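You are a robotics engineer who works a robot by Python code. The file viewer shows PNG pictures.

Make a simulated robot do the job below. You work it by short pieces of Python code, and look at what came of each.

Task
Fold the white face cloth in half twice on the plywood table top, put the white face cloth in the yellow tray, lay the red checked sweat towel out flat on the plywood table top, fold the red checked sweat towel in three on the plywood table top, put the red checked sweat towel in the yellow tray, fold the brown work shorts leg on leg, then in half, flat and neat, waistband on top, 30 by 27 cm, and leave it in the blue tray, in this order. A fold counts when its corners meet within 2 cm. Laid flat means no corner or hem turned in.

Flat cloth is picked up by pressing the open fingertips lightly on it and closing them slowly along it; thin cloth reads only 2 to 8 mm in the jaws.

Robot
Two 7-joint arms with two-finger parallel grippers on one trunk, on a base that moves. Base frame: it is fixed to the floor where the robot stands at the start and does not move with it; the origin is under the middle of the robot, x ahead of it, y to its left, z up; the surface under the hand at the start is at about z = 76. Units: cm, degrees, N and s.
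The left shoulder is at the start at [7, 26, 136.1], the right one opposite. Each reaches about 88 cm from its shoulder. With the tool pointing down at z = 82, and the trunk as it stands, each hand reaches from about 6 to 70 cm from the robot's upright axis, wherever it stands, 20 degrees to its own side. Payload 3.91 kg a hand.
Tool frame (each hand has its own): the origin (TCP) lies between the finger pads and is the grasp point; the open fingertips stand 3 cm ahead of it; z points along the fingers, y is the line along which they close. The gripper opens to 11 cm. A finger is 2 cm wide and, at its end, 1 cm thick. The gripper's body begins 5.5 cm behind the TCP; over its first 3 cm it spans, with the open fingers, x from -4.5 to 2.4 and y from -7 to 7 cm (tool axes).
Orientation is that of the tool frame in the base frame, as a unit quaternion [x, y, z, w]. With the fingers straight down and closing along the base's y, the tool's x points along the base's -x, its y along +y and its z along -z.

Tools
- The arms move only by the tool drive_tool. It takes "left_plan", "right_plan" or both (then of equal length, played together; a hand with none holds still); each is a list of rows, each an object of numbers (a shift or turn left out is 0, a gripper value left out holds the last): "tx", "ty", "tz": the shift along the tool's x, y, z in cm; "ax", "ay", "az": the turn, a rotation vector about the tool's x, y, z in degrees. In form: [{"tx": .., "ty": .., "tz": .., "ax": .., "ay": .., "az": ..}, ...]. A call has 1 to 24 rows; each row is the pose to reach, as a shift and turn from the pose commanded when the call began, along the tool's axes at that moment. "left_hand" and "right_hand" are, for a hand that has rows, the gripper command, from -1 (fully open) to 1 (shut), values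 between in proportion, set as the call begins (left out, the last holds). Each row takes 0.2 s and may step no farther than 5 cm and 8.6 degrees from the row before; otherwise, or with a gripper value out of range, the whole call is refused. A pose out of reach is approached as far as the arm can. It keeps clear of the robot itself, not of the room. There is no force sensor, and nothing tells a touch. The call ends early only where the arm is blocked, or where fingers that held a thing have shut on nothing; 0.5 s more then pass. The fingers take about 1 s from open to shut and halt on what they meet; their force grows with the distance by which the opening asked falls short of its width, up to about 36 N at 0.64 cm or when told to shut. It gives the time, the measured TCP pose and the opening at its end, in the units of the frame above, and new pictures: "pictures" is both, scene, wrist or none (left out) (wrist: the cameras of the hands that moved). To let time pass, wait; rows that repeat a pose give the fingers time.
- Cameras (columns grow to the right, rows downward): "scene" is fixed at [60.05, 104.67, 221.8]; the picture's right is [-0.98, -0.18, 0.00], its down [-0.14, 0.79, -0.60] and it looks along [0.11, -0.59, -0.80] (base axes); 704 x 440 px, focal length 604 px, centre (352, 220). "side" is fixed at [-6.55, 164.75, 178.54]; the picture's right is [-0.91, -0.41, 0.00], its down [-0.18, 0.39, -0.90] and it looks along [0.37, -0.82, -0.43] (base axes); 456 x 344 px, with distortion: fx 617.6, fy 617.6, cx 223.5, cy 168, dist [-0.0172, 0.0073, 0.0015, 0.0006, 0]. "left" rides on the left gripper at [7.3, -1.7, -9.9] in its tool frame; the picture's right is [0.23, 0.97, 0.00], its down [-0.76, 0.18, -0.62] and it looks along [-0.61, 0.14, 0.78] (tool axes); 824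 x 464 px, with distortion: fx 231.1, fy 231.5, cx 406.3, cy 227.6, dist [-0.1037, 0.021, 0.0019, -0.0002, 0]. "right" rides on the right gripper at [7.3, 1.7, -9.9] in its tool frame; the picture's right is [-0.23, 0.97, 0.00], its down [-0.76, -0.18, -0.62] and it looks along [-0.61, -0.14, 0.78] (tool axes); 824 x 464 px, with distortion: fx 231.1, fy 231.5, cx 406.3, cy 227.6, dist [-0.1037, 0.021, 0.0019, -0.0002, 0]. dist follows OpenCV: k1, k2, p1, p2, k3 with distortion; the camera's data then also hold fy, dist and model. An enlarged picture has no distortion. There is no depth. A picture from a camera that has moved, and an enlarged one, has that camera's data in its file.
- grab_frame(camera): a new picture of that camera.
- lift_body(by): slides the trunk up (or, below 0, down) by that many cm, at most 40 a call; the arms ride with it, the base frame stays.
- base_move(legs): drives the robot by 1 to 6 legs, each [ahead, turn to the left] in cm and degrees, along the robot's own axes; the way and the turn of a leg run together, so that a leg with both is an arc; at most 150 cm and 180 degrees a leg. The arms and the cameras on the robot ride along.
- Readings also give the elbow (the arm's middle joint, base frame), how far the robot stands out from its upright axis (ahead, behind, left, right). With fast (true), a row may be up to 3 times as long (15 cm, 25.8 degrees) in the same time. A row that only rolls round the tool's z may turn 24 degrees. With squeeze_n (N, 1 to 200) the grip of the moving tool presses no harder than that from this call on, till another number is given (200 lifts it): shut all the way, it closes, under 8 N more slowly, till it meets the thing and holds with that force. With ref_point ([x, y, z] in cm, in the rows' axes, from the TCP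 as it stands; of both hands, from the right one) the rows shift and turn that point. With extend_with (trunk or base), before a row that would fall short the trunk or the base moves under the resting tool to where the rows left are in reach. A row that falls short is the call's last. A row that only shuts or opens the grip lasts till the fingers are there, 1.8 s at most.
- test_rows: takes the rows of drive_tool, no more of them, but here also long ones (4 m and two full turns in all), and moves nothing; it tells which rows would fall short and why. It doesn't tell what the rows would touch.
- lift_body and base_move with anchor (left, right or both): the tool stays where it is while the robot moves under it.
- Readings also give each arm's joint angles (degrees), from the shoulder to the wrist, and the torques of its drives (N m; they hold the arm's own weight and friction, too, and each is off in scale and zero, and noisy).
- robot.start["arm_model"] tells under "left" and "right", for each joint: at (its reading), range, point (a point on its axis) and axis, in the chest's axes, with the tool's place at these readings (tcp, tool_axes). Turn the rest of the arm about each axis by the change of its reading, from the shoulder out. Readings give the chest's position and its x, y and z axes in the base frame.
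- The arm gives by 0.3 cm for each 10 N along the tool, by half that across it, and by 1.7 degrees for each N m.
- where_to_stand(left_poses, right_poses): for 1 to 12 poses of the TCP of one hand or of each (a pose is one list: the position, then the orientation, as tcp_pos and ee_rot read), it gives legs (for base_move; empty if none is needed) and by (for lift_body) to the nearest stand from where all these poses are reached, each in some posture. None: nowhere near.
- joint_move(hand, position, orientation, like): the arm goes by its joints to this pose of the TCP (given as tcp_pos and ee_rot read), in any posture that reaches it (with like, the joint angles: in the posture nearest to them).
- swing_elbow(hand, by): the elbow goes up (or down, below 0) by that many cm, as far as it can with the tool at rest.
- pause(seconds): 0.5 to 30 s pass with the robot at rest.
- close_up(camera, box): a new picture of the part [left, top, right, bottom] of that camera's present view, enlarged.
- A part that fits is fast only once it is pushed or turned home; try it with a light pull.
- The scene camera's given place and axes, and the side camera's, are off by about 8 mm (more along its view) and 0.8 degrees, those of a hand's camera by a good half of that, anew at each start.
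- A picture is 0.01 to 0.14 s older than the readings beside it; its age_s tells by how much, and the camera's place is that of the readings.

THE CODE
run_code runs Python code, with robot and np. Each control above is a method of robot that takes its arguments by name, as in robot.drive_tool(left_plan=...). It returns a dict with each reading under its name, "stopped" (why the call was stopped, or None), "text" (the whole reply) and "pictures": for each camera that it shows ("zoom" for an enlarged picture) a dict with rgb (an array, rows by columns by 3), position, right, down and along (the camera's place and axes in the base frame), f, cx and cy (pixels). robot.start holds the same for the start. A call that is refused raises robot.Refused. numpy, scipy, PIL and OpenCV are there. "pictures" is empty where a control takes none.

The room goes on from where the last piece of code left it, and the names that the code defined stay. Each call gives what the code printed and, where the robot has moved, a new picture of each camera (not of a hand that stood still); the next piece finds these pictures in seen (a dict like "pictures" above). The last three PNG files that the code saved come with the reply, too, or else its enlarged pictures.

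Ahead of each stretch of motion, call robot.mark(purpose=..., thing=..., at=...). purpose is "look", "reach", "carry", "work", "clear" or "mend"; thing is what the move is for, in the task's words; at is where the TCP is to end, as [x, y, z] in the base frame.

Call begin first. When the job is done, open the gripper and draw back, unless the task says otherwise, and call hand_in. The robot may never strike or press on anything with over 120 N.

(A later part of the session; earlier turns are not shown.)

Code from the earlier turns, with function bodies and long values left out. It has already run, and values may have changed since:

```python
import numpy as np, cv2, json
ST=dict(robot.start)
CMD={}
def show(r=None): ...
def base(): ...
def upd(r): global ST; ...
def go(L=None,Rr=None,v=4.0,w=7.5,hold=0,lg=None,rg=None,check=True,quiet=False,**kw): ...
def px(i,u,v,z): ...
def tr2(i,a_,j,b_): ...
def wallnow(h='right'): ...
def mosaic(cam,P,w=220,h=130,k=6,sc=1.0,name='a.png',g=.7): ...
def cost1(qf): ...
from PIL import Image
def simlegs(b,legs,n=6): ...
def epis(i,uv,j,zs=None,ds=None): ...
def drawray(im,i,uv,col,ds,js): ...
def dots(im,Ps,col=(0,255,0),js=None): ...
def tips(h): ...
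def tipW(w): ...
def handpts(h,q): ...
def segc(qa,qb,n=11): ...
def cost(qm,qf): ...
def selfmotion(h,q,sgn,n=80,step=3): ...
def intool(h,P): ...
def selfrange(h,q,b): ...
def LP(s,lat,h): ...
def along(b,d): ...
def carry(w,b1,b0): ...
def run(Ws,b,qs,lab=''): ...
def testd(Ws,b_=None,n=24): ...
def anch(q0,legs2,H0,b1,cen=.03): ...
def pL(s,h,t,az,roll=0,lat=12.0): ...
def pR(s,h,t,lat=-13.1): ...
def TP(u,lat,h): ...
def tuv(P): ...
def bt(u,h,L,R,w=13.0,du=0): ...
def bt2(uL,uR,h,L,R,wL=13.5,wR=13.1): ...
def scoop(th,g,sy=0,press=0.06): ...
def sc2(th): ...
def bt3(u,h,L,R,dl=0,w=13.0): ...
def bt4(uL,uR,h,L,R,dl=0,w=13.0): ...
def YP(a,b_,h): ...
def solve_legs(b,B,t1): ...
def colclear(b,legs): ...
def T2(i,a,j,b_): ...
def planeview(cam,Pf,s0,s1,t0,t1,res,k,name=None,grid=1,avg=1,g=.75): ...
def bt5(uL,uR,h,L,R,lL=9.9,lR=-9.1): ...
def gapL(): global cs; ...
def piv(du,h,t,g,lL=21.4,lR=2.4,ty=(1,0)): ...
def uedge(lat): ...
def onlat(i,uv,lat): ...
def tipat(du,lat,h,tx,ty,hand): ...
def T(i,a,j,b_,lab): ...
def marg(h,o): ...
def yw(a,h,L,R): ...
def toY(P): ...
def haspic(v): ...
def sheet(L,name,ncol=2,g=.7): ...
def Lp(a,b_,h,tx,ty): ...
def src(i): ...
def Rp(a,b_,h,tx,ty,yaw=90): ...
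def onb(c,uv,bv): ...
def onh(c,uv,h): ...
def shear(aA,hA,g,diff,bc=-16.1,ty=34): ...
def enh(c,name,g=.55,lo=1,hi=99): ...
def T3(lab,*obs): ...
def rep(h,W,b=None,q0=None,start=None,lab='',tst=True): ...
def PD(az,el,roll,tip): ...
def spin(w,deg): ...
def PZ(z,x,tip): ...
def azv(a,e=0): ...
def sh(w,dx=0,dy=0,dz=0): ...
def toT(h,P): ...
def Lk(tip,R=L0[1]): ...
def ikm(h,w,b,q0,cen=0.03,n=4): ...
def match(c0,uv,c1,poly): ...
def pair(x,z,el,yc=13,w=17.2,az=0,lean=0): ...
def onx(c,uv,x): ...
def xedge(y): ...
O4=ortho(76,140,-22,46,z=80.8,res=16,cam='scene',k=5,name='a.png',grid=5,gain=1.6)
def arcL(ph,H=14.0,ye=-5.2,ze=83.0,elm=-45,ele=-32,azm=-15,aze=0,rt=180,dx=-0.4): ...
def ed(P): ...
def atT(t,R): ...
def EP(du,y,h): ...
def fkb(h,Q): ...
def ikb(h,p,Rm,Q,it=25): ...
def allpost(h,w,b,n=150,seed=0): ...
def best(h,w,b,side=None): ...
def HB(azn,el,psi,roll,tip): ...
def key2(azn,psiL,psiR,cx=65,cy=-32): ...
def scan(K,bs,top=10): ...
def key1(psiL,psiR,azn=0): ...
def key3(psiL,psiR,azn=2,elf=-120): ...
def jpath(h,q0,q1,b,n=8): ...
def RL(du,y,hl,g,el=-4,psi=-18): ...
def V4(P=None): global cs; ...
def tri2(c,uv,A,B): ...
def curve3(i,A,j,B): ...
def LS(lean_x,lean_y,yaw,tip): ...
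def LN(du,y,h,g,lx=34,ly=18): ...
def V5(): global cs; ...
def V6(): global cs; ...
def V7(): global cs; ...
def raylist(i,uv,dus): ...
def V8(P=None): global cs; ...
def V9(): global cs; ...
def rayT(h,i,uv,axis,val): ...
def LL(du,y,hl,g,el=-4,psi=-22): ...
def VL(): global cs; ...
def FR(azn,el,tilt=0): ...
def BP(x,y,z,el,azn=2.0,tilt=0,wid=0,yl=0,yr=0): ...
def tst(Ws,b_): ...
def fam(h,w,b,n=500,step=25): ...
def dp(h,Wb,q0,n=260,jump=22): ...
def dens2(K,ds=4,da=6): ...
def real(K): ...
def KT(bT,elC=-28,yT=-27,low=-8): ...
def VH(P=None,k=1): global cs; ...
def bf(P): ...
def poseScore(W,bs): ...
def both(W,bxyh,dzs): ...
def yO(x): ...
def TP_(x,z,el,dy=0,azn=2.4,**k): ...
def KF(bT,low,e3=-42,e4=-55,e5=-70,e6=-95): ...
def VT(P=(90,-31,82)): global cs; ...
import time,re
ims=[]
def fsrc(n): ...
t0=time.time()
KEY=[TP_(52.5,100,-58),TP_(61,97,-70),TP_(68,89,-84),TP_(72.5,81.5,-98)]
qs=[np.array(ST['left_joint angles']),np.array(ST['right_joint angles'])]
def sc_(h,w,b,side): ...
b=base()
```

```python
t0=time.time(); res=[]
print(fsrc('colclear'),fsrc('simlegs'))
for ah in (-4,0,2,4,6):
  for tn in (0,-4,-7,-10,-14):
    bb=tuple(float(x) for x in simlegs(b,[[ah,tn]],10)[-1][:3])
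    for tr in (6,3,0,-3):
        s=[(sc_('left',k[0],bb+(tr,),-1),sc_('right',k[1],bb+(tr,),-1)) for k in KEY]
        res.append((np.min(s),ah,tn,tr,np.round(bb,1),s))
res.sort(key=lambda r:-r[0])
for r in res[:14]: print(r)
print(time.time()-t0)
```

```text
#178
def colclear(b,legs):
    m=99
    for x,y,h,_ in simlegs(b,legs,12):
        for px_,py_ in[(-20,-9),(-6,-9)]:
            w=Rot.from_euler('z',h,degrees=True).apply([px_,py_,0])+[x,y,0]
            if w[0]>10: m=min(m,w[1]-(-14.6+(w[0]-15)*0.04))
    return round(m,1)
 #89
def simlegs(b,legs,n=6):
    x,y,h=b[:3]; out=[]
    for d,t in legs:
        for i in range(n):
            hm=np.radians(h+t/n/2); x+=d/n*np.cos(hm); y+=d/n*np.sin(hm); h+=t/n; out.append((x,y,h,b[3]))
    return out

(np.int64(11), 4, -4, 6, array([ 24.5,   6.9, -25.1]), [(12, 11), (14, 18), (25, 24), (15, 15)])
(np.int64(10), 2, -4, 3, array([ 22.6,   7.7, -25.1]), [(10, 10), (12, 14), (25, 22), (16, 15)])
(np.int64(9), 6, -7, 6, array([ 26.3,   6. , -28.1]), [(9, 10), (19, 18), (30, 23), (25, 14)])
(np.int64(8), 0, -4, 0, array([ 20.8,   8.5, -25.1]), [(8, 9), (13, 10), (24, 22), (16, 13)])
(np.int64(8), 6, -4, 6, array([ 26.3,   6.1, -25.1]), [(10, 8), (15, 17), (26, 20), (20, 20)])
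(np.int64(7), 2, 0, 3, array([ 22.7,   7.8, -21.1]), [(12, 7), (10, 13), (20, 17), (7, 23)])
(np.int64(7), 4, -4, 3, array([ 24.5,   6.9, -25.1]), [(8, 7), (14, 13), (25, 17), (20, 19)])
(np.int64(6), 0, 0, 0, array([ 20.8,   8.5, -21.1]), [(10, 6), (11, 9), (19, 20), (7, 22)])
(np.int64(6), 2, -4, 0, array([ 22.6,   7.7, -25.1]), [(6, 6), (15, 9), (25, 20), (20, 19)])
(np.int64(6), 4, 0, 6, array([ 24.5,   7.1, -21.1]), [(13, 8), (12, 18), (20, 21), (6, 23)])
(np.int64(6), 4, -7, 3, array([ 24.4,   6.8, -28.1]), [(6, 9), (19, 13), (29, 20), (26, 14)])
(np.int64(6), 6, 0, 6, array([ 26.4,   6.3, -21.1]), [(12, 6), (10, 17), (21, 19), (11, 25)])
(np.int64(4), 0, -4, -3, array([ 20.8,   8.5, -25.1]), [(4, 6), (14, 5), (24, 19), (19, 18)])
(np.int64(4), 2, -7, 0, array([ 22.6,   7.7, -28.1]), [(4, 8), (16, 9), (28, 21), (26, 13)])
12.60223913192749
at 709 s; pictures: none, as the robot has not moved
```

```python
def fams(h,w,b,n=400):
    X=allpost(h,w,b,n=n); X=X[(X[:,8]>0.5)&(X[:,2]<10)]; X=X[np.argsort(X[:,13])]; last=-99
    for x in X:
        if x[13]>last+1.5: print('   ',h[0],x[:7].round().astype(int),'m %d body %d wall %.1f'%tuple(x[8:11]),x[11:].round().astype(int)); last=x[13]
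print('now'); fams('right',CMD['right'],b)
print('near'); fams('right',KEY[0][1],b)
print('left now'); fams('left',CMD['left'],b)
print('left near'); fams('left',KEY[0][0],b)
print(ST['left_elbow'],ST['right_elbow'])
run([(CMD['left'],CMD['right']),KEY[0]],b,qs,'near')
print(testd([KEY[0]]))
```

```text
now
    r [  6   1   9 135 -48 -97 -68] m 9 body 11 wall 23.3 [ 24 -21 105]
    r [  6  17  -9 134 -26 -98 -66] m 9 body 16 wall 23.0 [ 20 -31 106]
    r [  8  24 -17 134 -16 -98 -65] m 9 body 19 wall 19.5 [ 20 -35 108]
    r [ 10  29 -24 134  -8 -98 -64] m 9 body 20 wall 16.6 [ 20 -38 109]
    r [ 13  34 -30 134  -2 -98 -64] m 9 body 22 wall 14.2 [ 20 -40 111]
    r [ 15  37 -37 134   4 -98 -63] m 9 body 22 wall 12.1 [ 20 -42 113]
    r [ 20  41 -45 134  10 -98 -63] m 9 body 22 wall 9.9 [ 21 -44 115]
    r [ 25  44 -53 134  17 -98 -62] m 9 body 22 wall 8.0 [ 22 -46 117]
    r [ 29  46 -60 134  22 -98 -62] m 9 body 22 wall 6.6 [ 23 -48 118]
    r [ 34  48 -67 134  26 -98 -61] m 9 body 22 wall 5.5 [ 24 -49 120]
    r [ 40  49 -76 134  32 -98 -61] m 9 body 22 wall 4.4 [ 25 -50 122]
    r [ 45  50 -84 134  37 -98 -60] m 9 body 22 wall 3.6 [ 26 -50 123]
    r [ 50  50 -91 134  41 -98 -60] m 9 body 22 wall 3.0 [ 27 -51 125]
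    r [ 56  50 -99 134  46 -97 -59] m 9 body 22 wall 2.6 [ 29 -51 127]
    r [  61   49 -107  135   51  -97  -59] m 9 body 22 wall 2.3 [ 30 -52 128]
    r [  69   47 -119  135   59  -97  -58] m 9 body 22 wall 2.2 [ 32 -52 131]
    r [  75   44 -129  135   65  -97  -58] m 9 body 22 wall 2.5 [ 34 -51 133]
    r [  81   40 -140  135   74  -97  -57] m 6 body 22 wall 3.3 [ 37 -50 135]
near
    r [  -7   -1   10  130  -17  -86 -100] m 14 body 10 wall 22.1 [ 17 -18 104]
    r [  -6   19  -15  130   22  -86 -108] m 14 body 17 wall 22.1 [ 13 -29 106]
    r [  -2   26  -27  130   38  -87 -111] m 14 body 19 wall 21.2 [ 14 -33 107]
    r [   2   32  -37  130   50  -87 -113] m 14 body 19 wall 17.7 [ 15 -37 109]
    r [  10   38  -52  130   67  -87 -116] m 14 body 19 wall 13.5 [ 17 -41 112]
    r [  16   41  -61  129   76  -87 -117] m 8 body 19 wall 11.5 [ 19 -43 113]
    r [ 62  47 -94 129 -82 -66  63] m 1 body 23 wall 2.8 [ 32 -51 129]
    r [  67   46 -101  129  -78  -66   63] m 6 body 23 wall 2.6 [ 33 -51 131]
    r [  72   45 -109  129  -73  -66   64] m 11 body 23 wall 2.5 [ 34 -51 132]
    r [  77   44 -116  130  -68  -65   64] m 14 body 23 wall 2.7 [ 36 -51 134]
    r [  82   41 -124  130  -62  -65   65] m 14 body 23 wall 3.1 [ 37 -50 136]
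    r [  87   38 -133  130  -56  -65   66] m 13 body 23 wall 4.0 [ 39 -49 138]
    r [  91   34 -140  130  -50  -65   67] m 6 body 23 wall 5.0 [ 41 -48 140]
left now
    l [ 39 -10 -66  99 -64 -94  57] m 13 body 9 wall 38.4 [ 56  13 114]
    l [ 46  -4 -89 103  12 -92   6] m 19 body 12 wall 38.4 [ 60  15 116]
    l [  50   -7 -101  101   51  -93  -21] m 16 body 12 wall 38.4 [ 60  13 118]
    l [  53  -12 -109   96   81  -95  -42] m 2 body 12 wall 38.4 [ 59  10 119]
    l [  82  -22 -110   96  -83  -56  137] m 0 body 15 wall 38.4 [ 62   2 136]
left near
    l [ 34 -12 -75  92 -44 -97  48] m 10 body 7 wall 37.0 [ 52  13 112]
    l [ 40 -11 -98  94  32 -96  -3] m 12 body 9 wall 37.0 [ 55  13 114]
    l [  43  -15 -108   88   68  -98  -28] m 7 body 9 wall 37.0 [ 54  10 115]
[59.7, 15.6, 115.6] [22.0, -46.4, 116.8]
near l (0.0, 14, 35, 9) [ 38  -9 -91  95   7 -96  14] el [ 55.  14. 113.] rack 60.5
near r (0.0, 10, 8, 20) [   2   32  -38  130   52  -87 -113] el [ 15. -37. 109.] rack 
every row is in reach
at 709 s; pictures: scene, side
```

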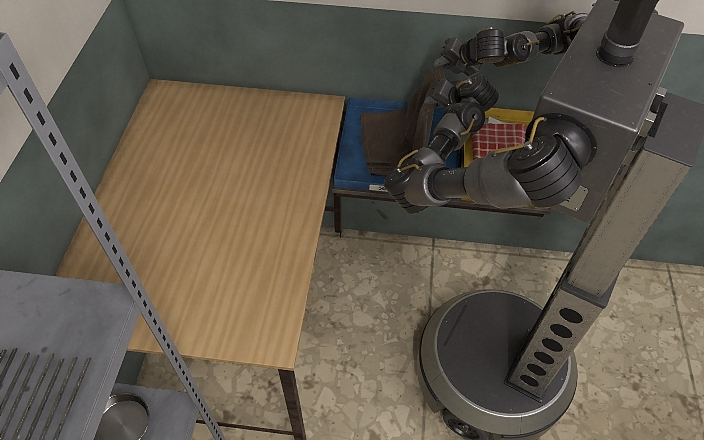

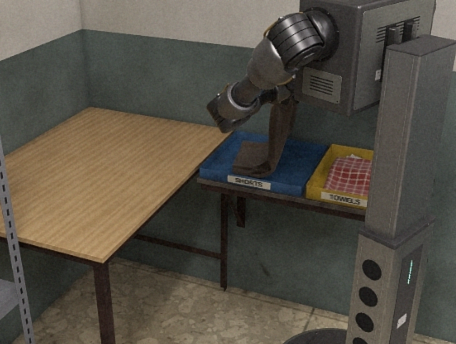

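```python
W=[TP_(54.5,105,-54,dy=0.2,tilt=-2),TP_(52.3,101,-57,dy=0.5,tilt=0)]
robot.mark(purpose='work',thing='brown work shorts',at=[float(x) for x in W[-1][1][0]])
upd(robot.swing_elbow(hand='right',by=-6.5)); show(); print(wallnow())
print(testd(W)[:200])
go([w[0] for w in W],[w[1] for w in W],v=1.2,w=3.5)
print(wallnow())
VT((68,-33,79))
```

```text
l tip [ 58.29 -22.76 106.87] err [-0.01  0.03  0.02] [-0.3  0.2 -0.2] gap 0.57 q [ 45  -4 -87 104   8 -92   9] el [59.7, 15.6, 115.6]
r tip [ 57.11 -36.39 109.06] err [ 0.03  0.03 -0.09] [ 0.1 -0.1 -0.1] gap 0.63 q [ 13  33 -30 134  -2 -98 -63] el [20.0, -40.0, 110.9]
t 710.4 base (20.8, 8.5, -21.1, 5.8) stopped None
14.2
every row is in reach
l tip [ 52.17 -21.59 100.7 ] err [-0.04  0.    0.02] [-0.2  0.1 -0.1] gap 0.57 q [ 39  -9 -92  97   9 -98  13] el [55.2, 13.5, 113.4]
r tip [ 52.33 -35.46 101.26] err [-0.05  0.01 -0.06] [ 0.1 -0.2 -0.3] gap 0.63 q [  -5   24  -21  132   24  -87 -102] el [12.6, -31.9, 106.9]
t 712.7 base (20.8, 8.5, -21.1, 5.8) stopped None
20.6
at 713 s; pictures: scene, right, left, side, a.png
```

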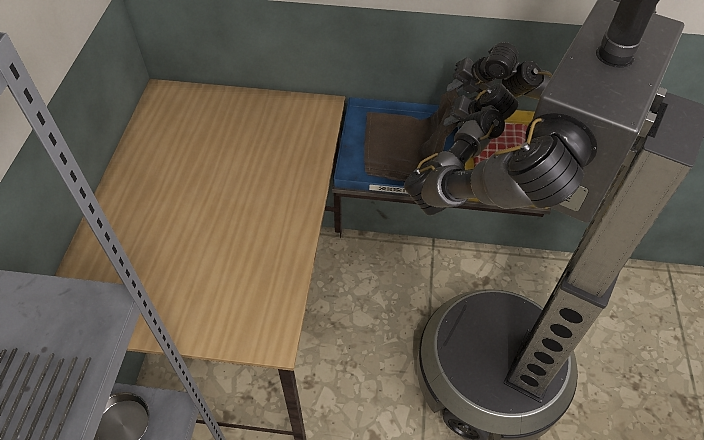

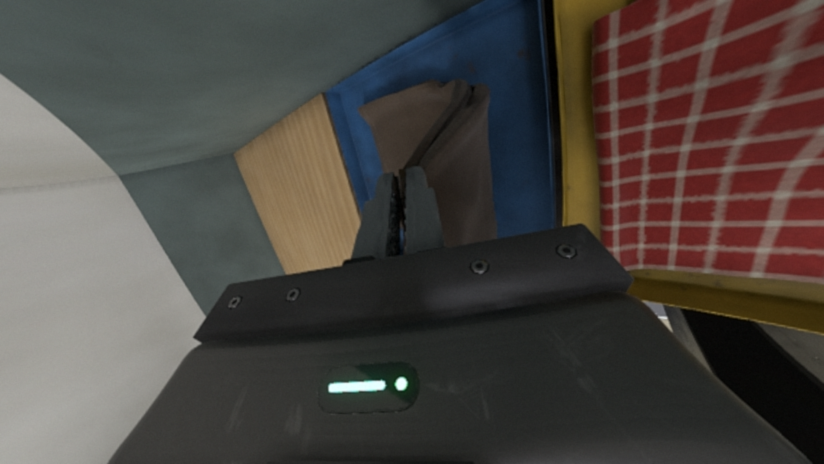

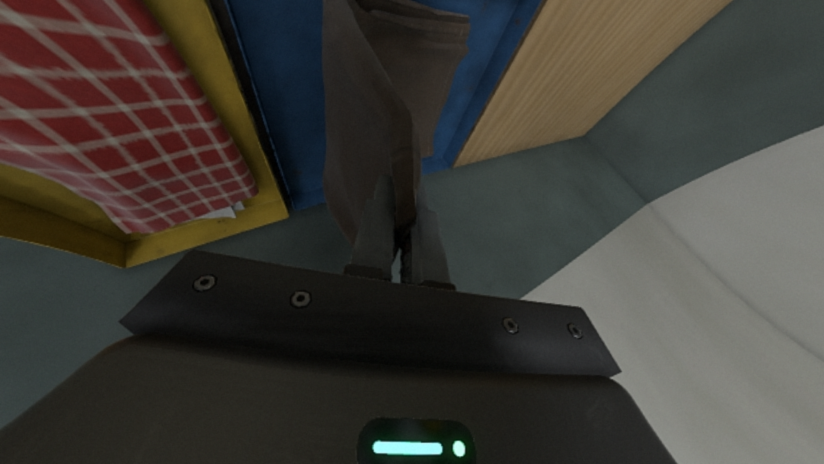

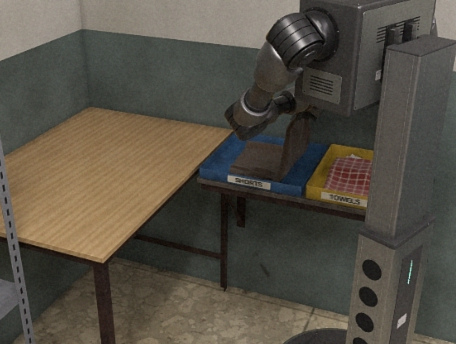

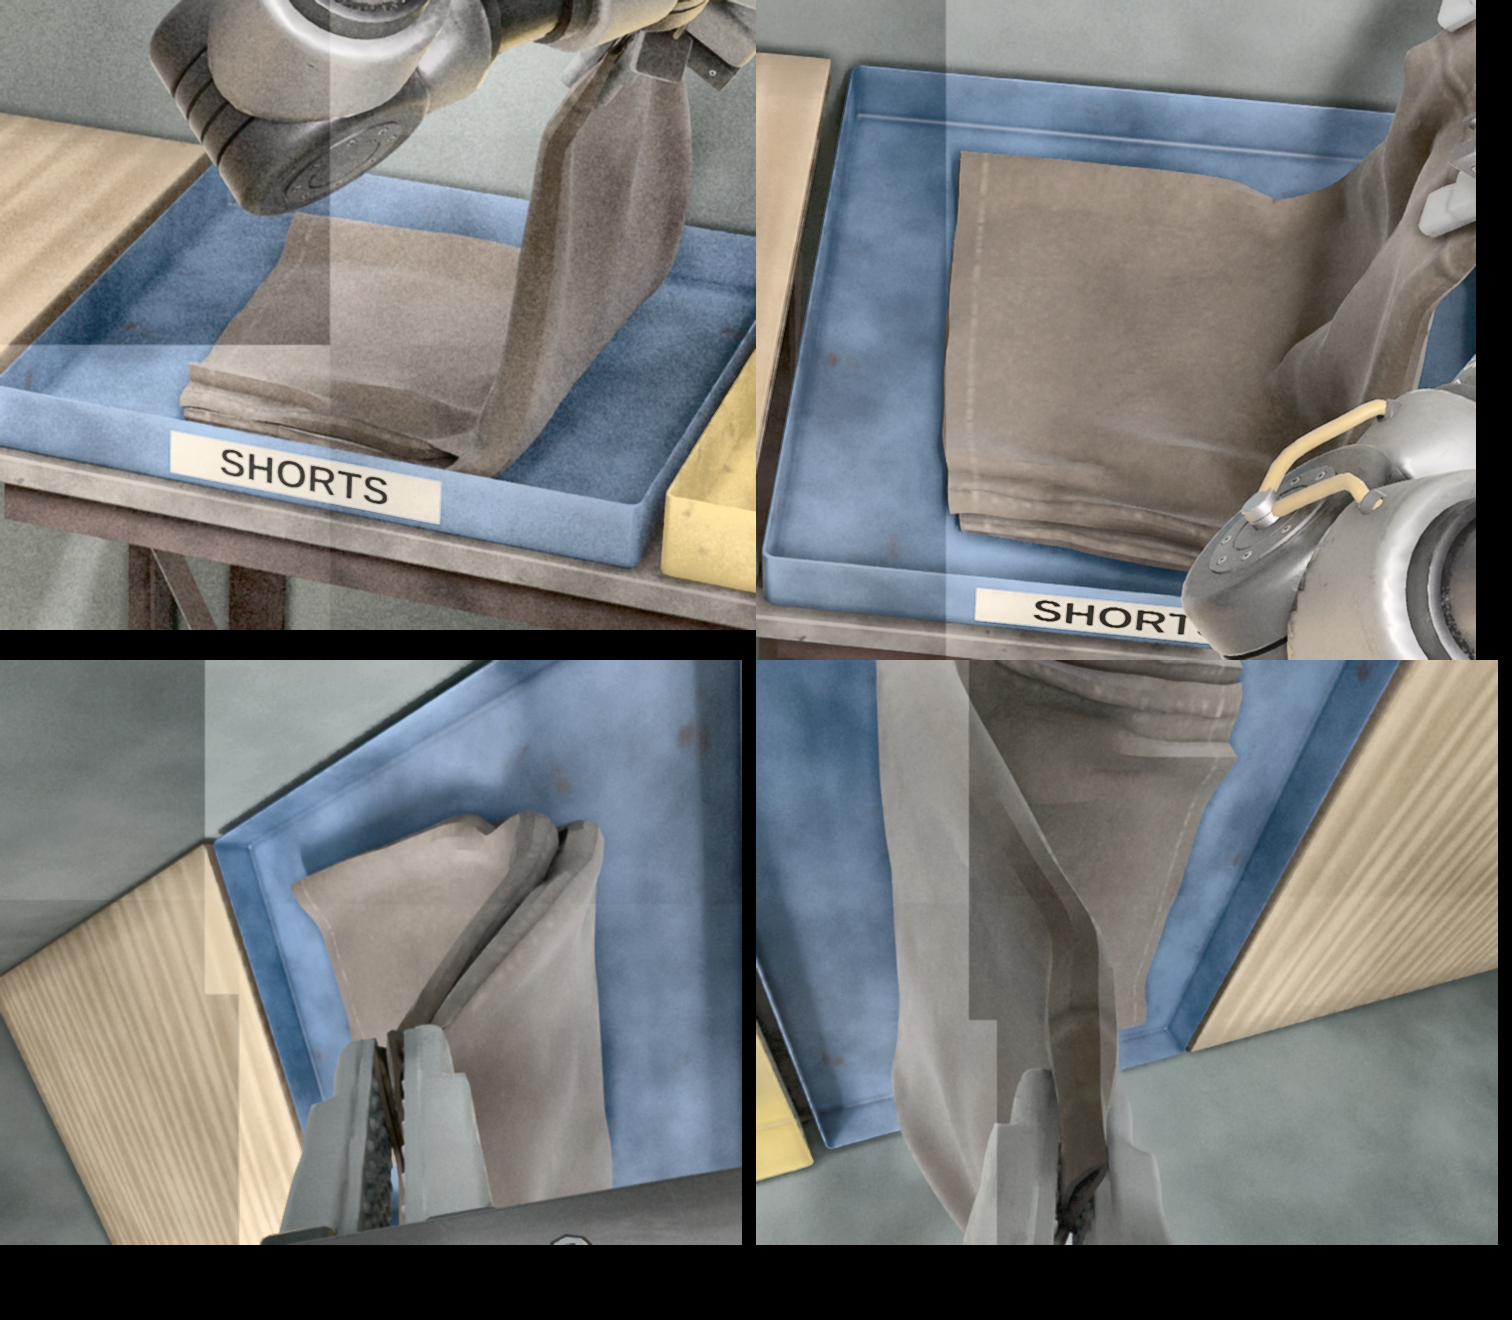

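```python
print('L outer',tr2(0,(295,213),1,(961,152)),tr2(2,(292,886),1,(961,152)),tr2(3,(1146,1021),1,(961,152)))
print('L inner',tr2(0,(181,404),1,(949,512)))
print('R inner',tr2(0,(183,417),1,(961,529)))
print('ridge',tr2(0,(190,363),3,(1237,757)))
print('outer kink',tr2(2,(497,828),1,(1277,201)), tr2(2,(462,814),1,(1225,177)))
for uv in [(961,529),(1020,540),(1100,558),(1180,567)]: print('R inner edge',px(1,*uv,76.8).round(1))
for uv in [(958,190),(950,290),(945,380),(943,430)]: print('hem',px(1,*uv,77.3).round(1))
print('crotch',px(0,455,460,77.3).round(1))
c1=mosaic('scene',np.array([72,-20,77.]),w=60,h=40,k=6,sc=2,name=None); c2=mosaic('side',np.array([68,-20,77.]),w=70,h=35,k=6,sc=1.8,name=None)
c3=mosaic('left',np.array([70,-22,77.]),w=140,h=90,k=6,sc=.9,name=None); c4=mosaic('right',np.array([68,-45,79.]),w=150,h=100,k=6,sc=.8,name=None)
cs2=[c1,c2,c3,c4]
for c in cs2: c['rgb']=enh(c,None,g=.6)
sheet(cs2,'b.png',g=.8);
```

```text
L outer (array([ 78.5 , -45.43,  78.8 ]), 0.08) (array([ 78.42, -45.39,  78.86]), 0.04) (array([ 78.42, -45.08,  78.99]), 0.15)
L inner (array([ 75.12, -19.89,  77.41]), 0.06)
R inner (array([ 74.41, -18.87,  77.24]), 0.06)
ridge (array([ 75.72, -22.6 ,  78.78]), 0.01)
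outer kink (array([ 60.09, -44.49,  78.72]), 0.29) (array([ 62.99, -46.21,  78.11]), 0.6)
R inner edge [ 74.4 -19.3  76.8]
R inner edge [ 71.2 -19.1  76.8]
R inner edge [ 66.9 -18.6  76.8]
R inner edge [ 62.7 -18.7  76.8]
hem [ 78.3 -44.   77.3]
hem [ 77.6 -36.1  77.3]
hem [ 76.8 -29.3  77.3]
hem [ 76.4 -25.7  77.3]
crotch [ 58.3 -20.3  77.3]
at 713 s; pictures: b.png
```

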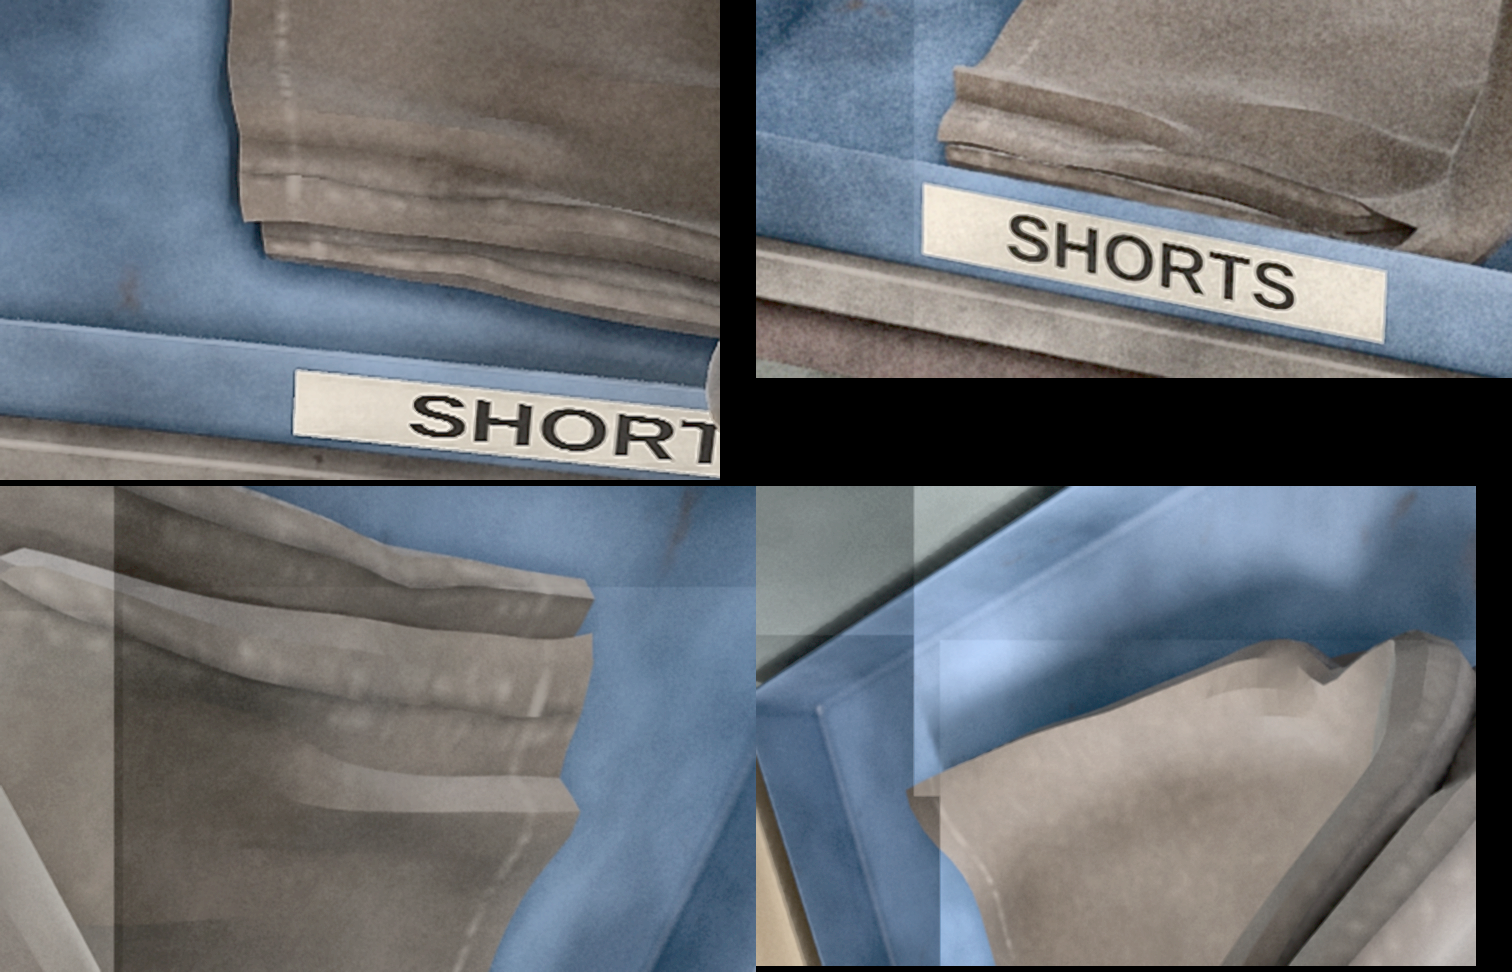

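```python
from scipy.optimize import minimize
LT=44.; NS=36; DS=LT/NS
def shape(th): return np.r_[0,np.cumsum(np.cos(th))*DS],np.r_[0,np.cumsum(np.sin(th))*DS]
def elast(th0,xt,zt,el,Lb,t=1.6):
    # hem at 0, strip runs along +u (= -x); th from hem to tips; the tips' direction (toward band edge) is th_end
    the=np.radians(-el)   # el=-90 -> straight up ; el=-57 -> leaning back
    def E(th):
        d=np.diff(np.r_[th,the]); w=np.ones(NS); w[-1]=2
        u,z=shape(th); top=np.r_[False,np.maximum.accumulate(th)>np.pi*0.6]
        pen=np.minimum(z-np.where(top,t,0),0)
        e=.5*Lb**3*(w*d*d).sum()/DS+z.sum()*DS+.5*60*(pen**2).sum()
        gz=DS+60*pen; G=np.cumsum(gz[::-1])[::-1][1:]
        g=G*np.cos(th)*DS; k=Lb**3*w*d/DS; g-=k; g[1:]+=k[:-1]
        return e,g
    cons=[dict(type='eq',fun=lambda th:np.sin(th).sum()*DS-zt,jac=lambda th:np.cos(th)*DS)]
    if xt is not None: cons.append(dict(type='eq',fun=lambda th:np.cos(th).sum()*DS-xt,jac=lambda th:-np.sin(th)*DS))
    r=minimize(E,th0,jac=True,constraints=cons,method='SLSQP',options=dict(maxiter=300,ftol=1e-7)); th=r.x
    g=E(th)[1]; A=np.stack([np.cos(th)*DS,-np.sin(th)*DS],1); lam=np.linalg.lstsq(A,g,rcond=None)[0]
    return th,lam
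import matplotlib
```

```text
Traceback (most recent call last):
  File "code444", line 21, in <module>
    import matplotlib
ModuleNotFoundError: No module named 'matplotlib'
at 713 s; pictures: none, as the robot has not moved
```

```python
def simpath(P,Lb,img=None,col=(0,0,0),verbose=True):
    s=np.arange(NS)*DS; th=np.clip((s-19)/4,0,1)*np.pi/2*.9
    out=[]
    for A,B in zip(P[:-1],P[1:]):
        n=max(1,int(np.hypot(A[0]-B[0],A[1]-B[1])/1.2))
        for k in range(1,n+1):
            u,z,el=np.array(A)+(np.array(B)-np.array(A))*k/n
            th,lam=elast(th,u,z,el,Lb); U,Z=shape(th)
            top=np.r_[False,np.maximum.accumulate(th)>np.pi*0.6]; td=np.where(top&(Z<1.62))[0]
            mis=(U[td[0]]-(47.7-td[0]*DS)) if len(td) else np.nan
            out.append((u,z,el,lam[1],U.max(),mis))
            if img is not None and k==n: cv2.polylines(img,[np.c_[450-U*14,380-Z*14].astype(np.int32)],False,col,1,cv2.LINE_AA)
    return np.array(out)
t0=time.time(); ims=[]
PA=[(23.2,23.7,-57),(23.2,23.7,-57.1),(23.5,20.5,-68),(19,18.5,-72),(14,14.5,-80),(9,9.5,-88),(5,4.5,-98)]
PB=[(23.2,23.7,-57),(23.2,23.7,-57.1),(22,20,-68),(17.5,16,-72),(13,12,-80),(9,8,-88),(5,4.5,-98)]
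PC=[(23.2,23.7,-57),(23.2,23.7,-57.1),(18,21.5,-65),(13,18,-72),(8.5,13,-80),(6,9,-88),(5,4.5,-98)]
for Lb in (2.2,3.5):
    row_=[]
    for P in (PA,PB,PC):
        im=np.full((400,500,3),255,np.uint8); o_=simpath(P,Lb,im); row_.append(im)
        print('Lb',Lb,'F',o_[::2,3].round(1),'\n  apex',o_[::2,4].round(1),'\n  miss',o_[::2,5].round(1))
    ims.append(np.hstack(row_))
Image.fromarray(np.vstack(ims)).save('b.png'); print(time.time()-t0)
```

```text
Lb 2.2 F [ 0.4 -0.9 -1.7 -2.  -1.9 -1.1 -0.6 -0.7 -0.6 -0.7 -0.7] 
  apex [23.2 24.7 24.8 24.8 24.7 23.9 23.1 23.1 23.  23.1 23.1] 
  miss [ nan  nan  nan  nan  nan  nan -0.3 -0.3 -0.4 -0.2 -0.1]
Lb 2.2 F [ 0.4 -1.  -1.8 -2.2 -1.8 -0.5 -0.7 -0.8 -0.8 -1.1 -0.8] 
  apex [23.2 23.8 25.  25.3 25.3 24.  24.  23.9 23.9 23.7 23.3] 
  miss [nan nan nan nan nan 1.4 1.3 1.2 1.1 0.8 0.2]
Lb 2.2 F [ 0.4 -1.1 -1.9 -2.1 -1.9 -1.  -1.  -1.  -0.7 -1.1 -0.7] 
  apex [23.2 22.4 22.5 22.7 22.4 21.2 21.3 21.3 21.6 22.4 23.1] 
  miss [ nan  nan  nan  nan  nan  nan -4.  -3.9 -3.3 -1.7 -0.2]
Lb 3.5 F [-0.4 -1.9 -2.8 -3.3 -3.4 -3.  -2.5 -0.9 -0.6 -0.9 -0.9] 
  apex [23.2 25.1 25.2 25.1 25.2 25.  24.6 23.6 22.8 22.9 22.8] 
  miss [nan nan nan nan nan nan nan nan 0.  0.2 0.1]
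Lb 3.5 F [-0.4 -2.  -2.9 -3.3 -3.3 -3.  -2.2 -1.4 -0.4 -0.7 -1. ] 
  apex [23.2 24.2 25.3 25.7 25.8 25.7 25.2 24.4 23.6 23.4 23. ] 
  miss [nan nan nan nan nan nan nan nan 1.3 1.  0.4]
Lb 3.5 F [-0.4 -2.1 -3.  -3.3 -3.3 -2.9 -2.1 -0.4 -0.5 -0.8 -0.8] 
  apex [23.2 22.8 22.9 23.1 23.  22.8 22.5 21.  21.4 22.1 22.8] 
  miss [ nan  nan  nan  nan  nan  nan  nan  nan -3.  -1.5 -0.1]
1.7453784942626953
at 713 s; pictures: b.png
```

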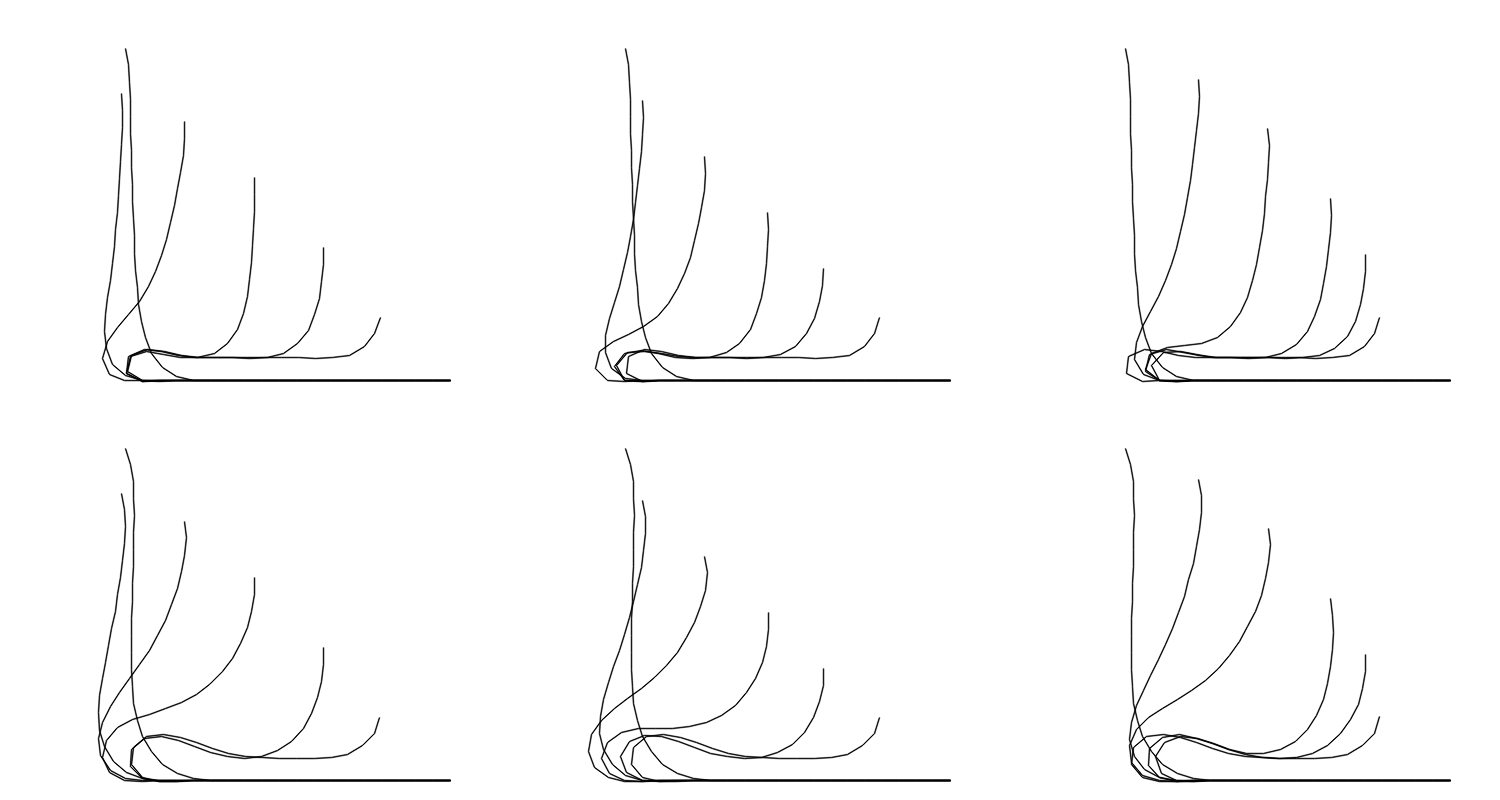

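```python
im=O4['raw'].copy(); Image.fromarray(enh(dict(rgb=im),None,g=.5)).save('c.png')
P=np.array([58,-20,82.])
cs=[mosaic('side',P,w=60,h=75,k=6,sc=1.6,name=None),mosaic('left',P,w=200,h=200,k=4,sc=.9,name=None),mosaic('right',np.array([58,-42,83.]),w=170,h=170,k=5,sc=.85,name=None),mosaic('scene',np.array([58,-38,83.]),w=65,h=65,k=6,sc=1.85,name=None)]
for c in cs: c['rgb']=enh(c,None,g=.6)
sheet(cs,'b.png',g=.8); print([c['off'] for c in cs])
```

```text
[(0, 0), (722, 0), (0, 722), (722, 722)]
at 713 s; pictures: c.png, b.png
```

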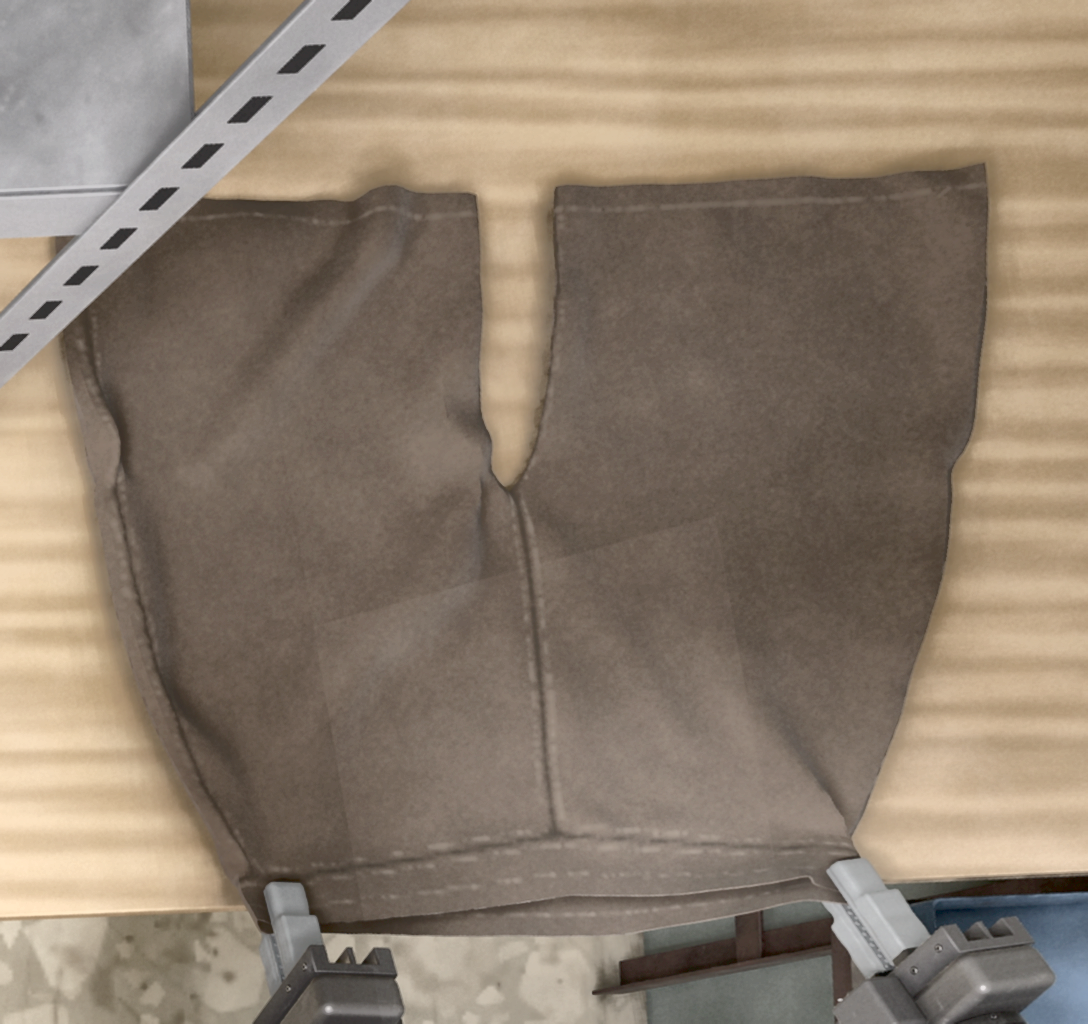

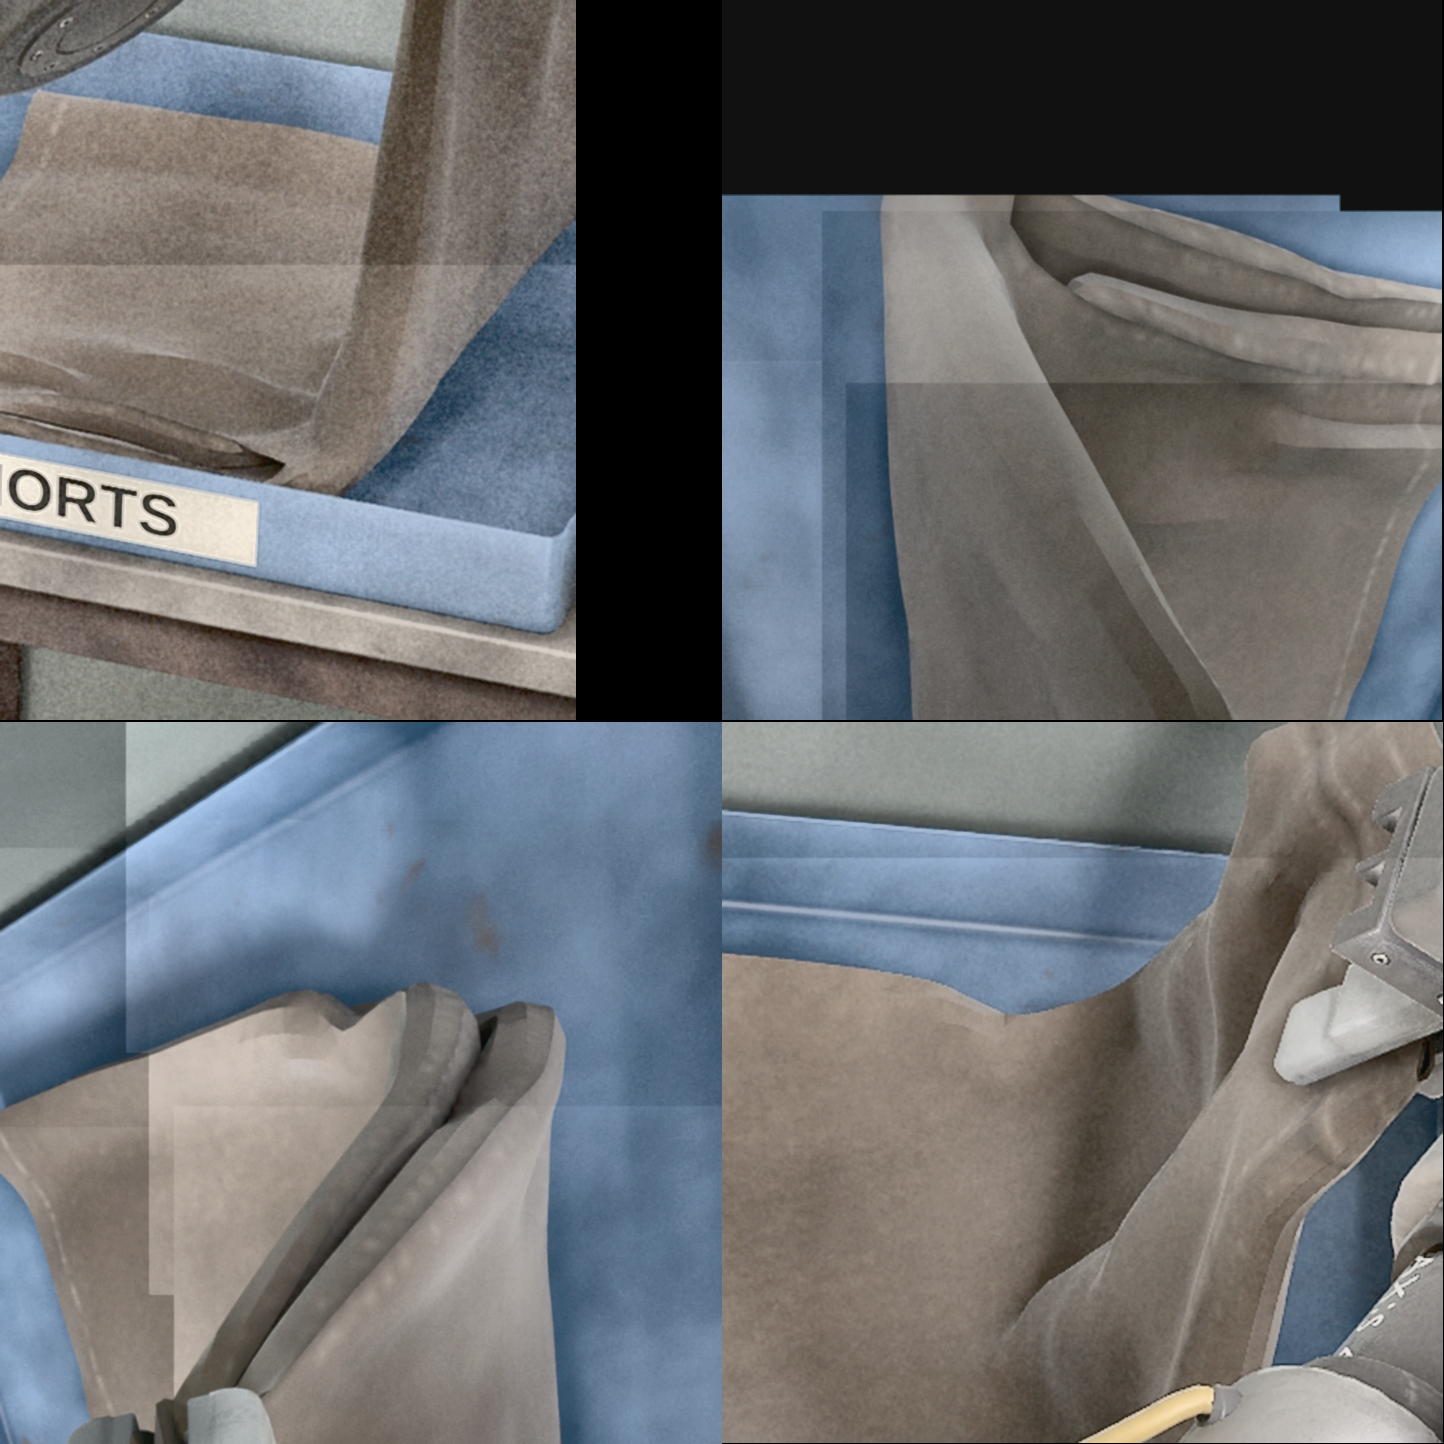

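```python
OE=np.array([76.7,-28.65]); AZ=5.5
def FP(u,z,el,dl=0,azn=None,**k):
    a=np.radians(AZ); p=OE-u*np.array([np.cos(a),np.sin(a)])+dl*np.array([-np.sin(a),np.cos(a)])
    return BP(p[0],p[1],77+z,el,AZ if azn is None else azn,**k)
W=[FP(24.3,20.8,-66,2.3,2.4),FP(21.5,19.2,-70,1.9,3.0)]
b=base(); qs=[np.array(ST['left_joint angles']),np.array(ST['right_joint angles'])]
q1=run([(CMD['left'],CMD['right'])]+W,b,qs,'s1')
print(testd(W)[:200])
W2=[FP(18.5,18.2,-73,1.2,3.5),FP(14,14.5,-80,0.4,4.5),FP(9,9.5,-88,0,5.5)]
q2=run(W[-1:]+W2,b,q1,'s2'); print(testd(W+W2)[:300])
```

```text
s1 l (0.0, 14, 35, 7) [ 25  -8 -70  91   3 -86   0] el [ 49.  16. 109.] rack 65.3
s1 r (0.0, 12, 20, 18) [   4   21  -24  118   19  -95 -102] el [ 19. -32. 106.] rack 
every row is in reach
s2 l (0.0, 6, 33, 5) [ 28 -17 -28  53 -21 -64 -11] el [ 50.  12. 112.] rack 68.5
s2 r (0.0, 19, 19, 13) [  29    6  -27   67    7  -87 -101] el [ 36. -28. 110.] rack 
every row is in reach
at 713 s; pictures: scene, side
```

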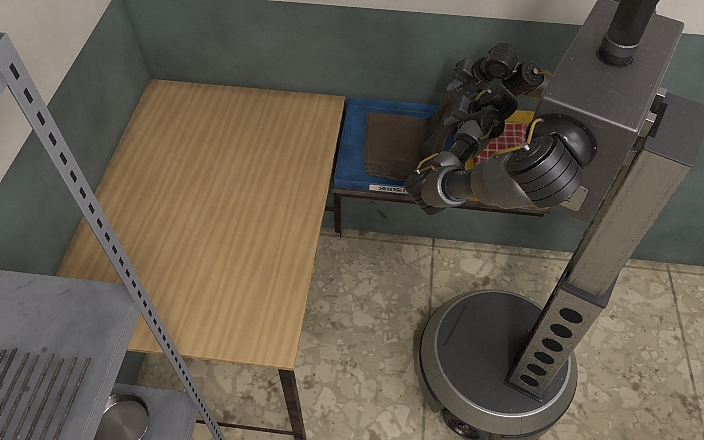

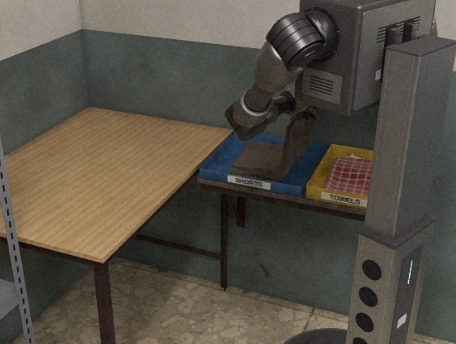

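```python
robot.mark(purpose='work',thing='brown work shorts',at=[float(x) for x in W[-1][1][0]])
go([w[0] for w in W],[w[1] for w in W],v=1.0,w=3)
print(wallnow())
VT((66,-33,79))
```

```text
l tip [ 54.8  -21.92  95.88] err [-0.08 -0.03  0.03] [-0.1  0.1 -0.1] gap 0.57 q [ 25  -8 -70  91   4 -86  -2] el [49.1, 16.5, 108.9]
r tip [ 55.44 -35.73  96.56] err [0.09 0.03 0.  ] [-0.1  0.   0. ] gap 0.63 q [   5   21  -25  118   20  -95 -102] el [18.8, -31.99, 106.6]
t 715.3 base (20.8, 8.5, -21.1, 5.8) stopped None
20.2
at 715 s; pictures: scene, right, left, side, a.png
```

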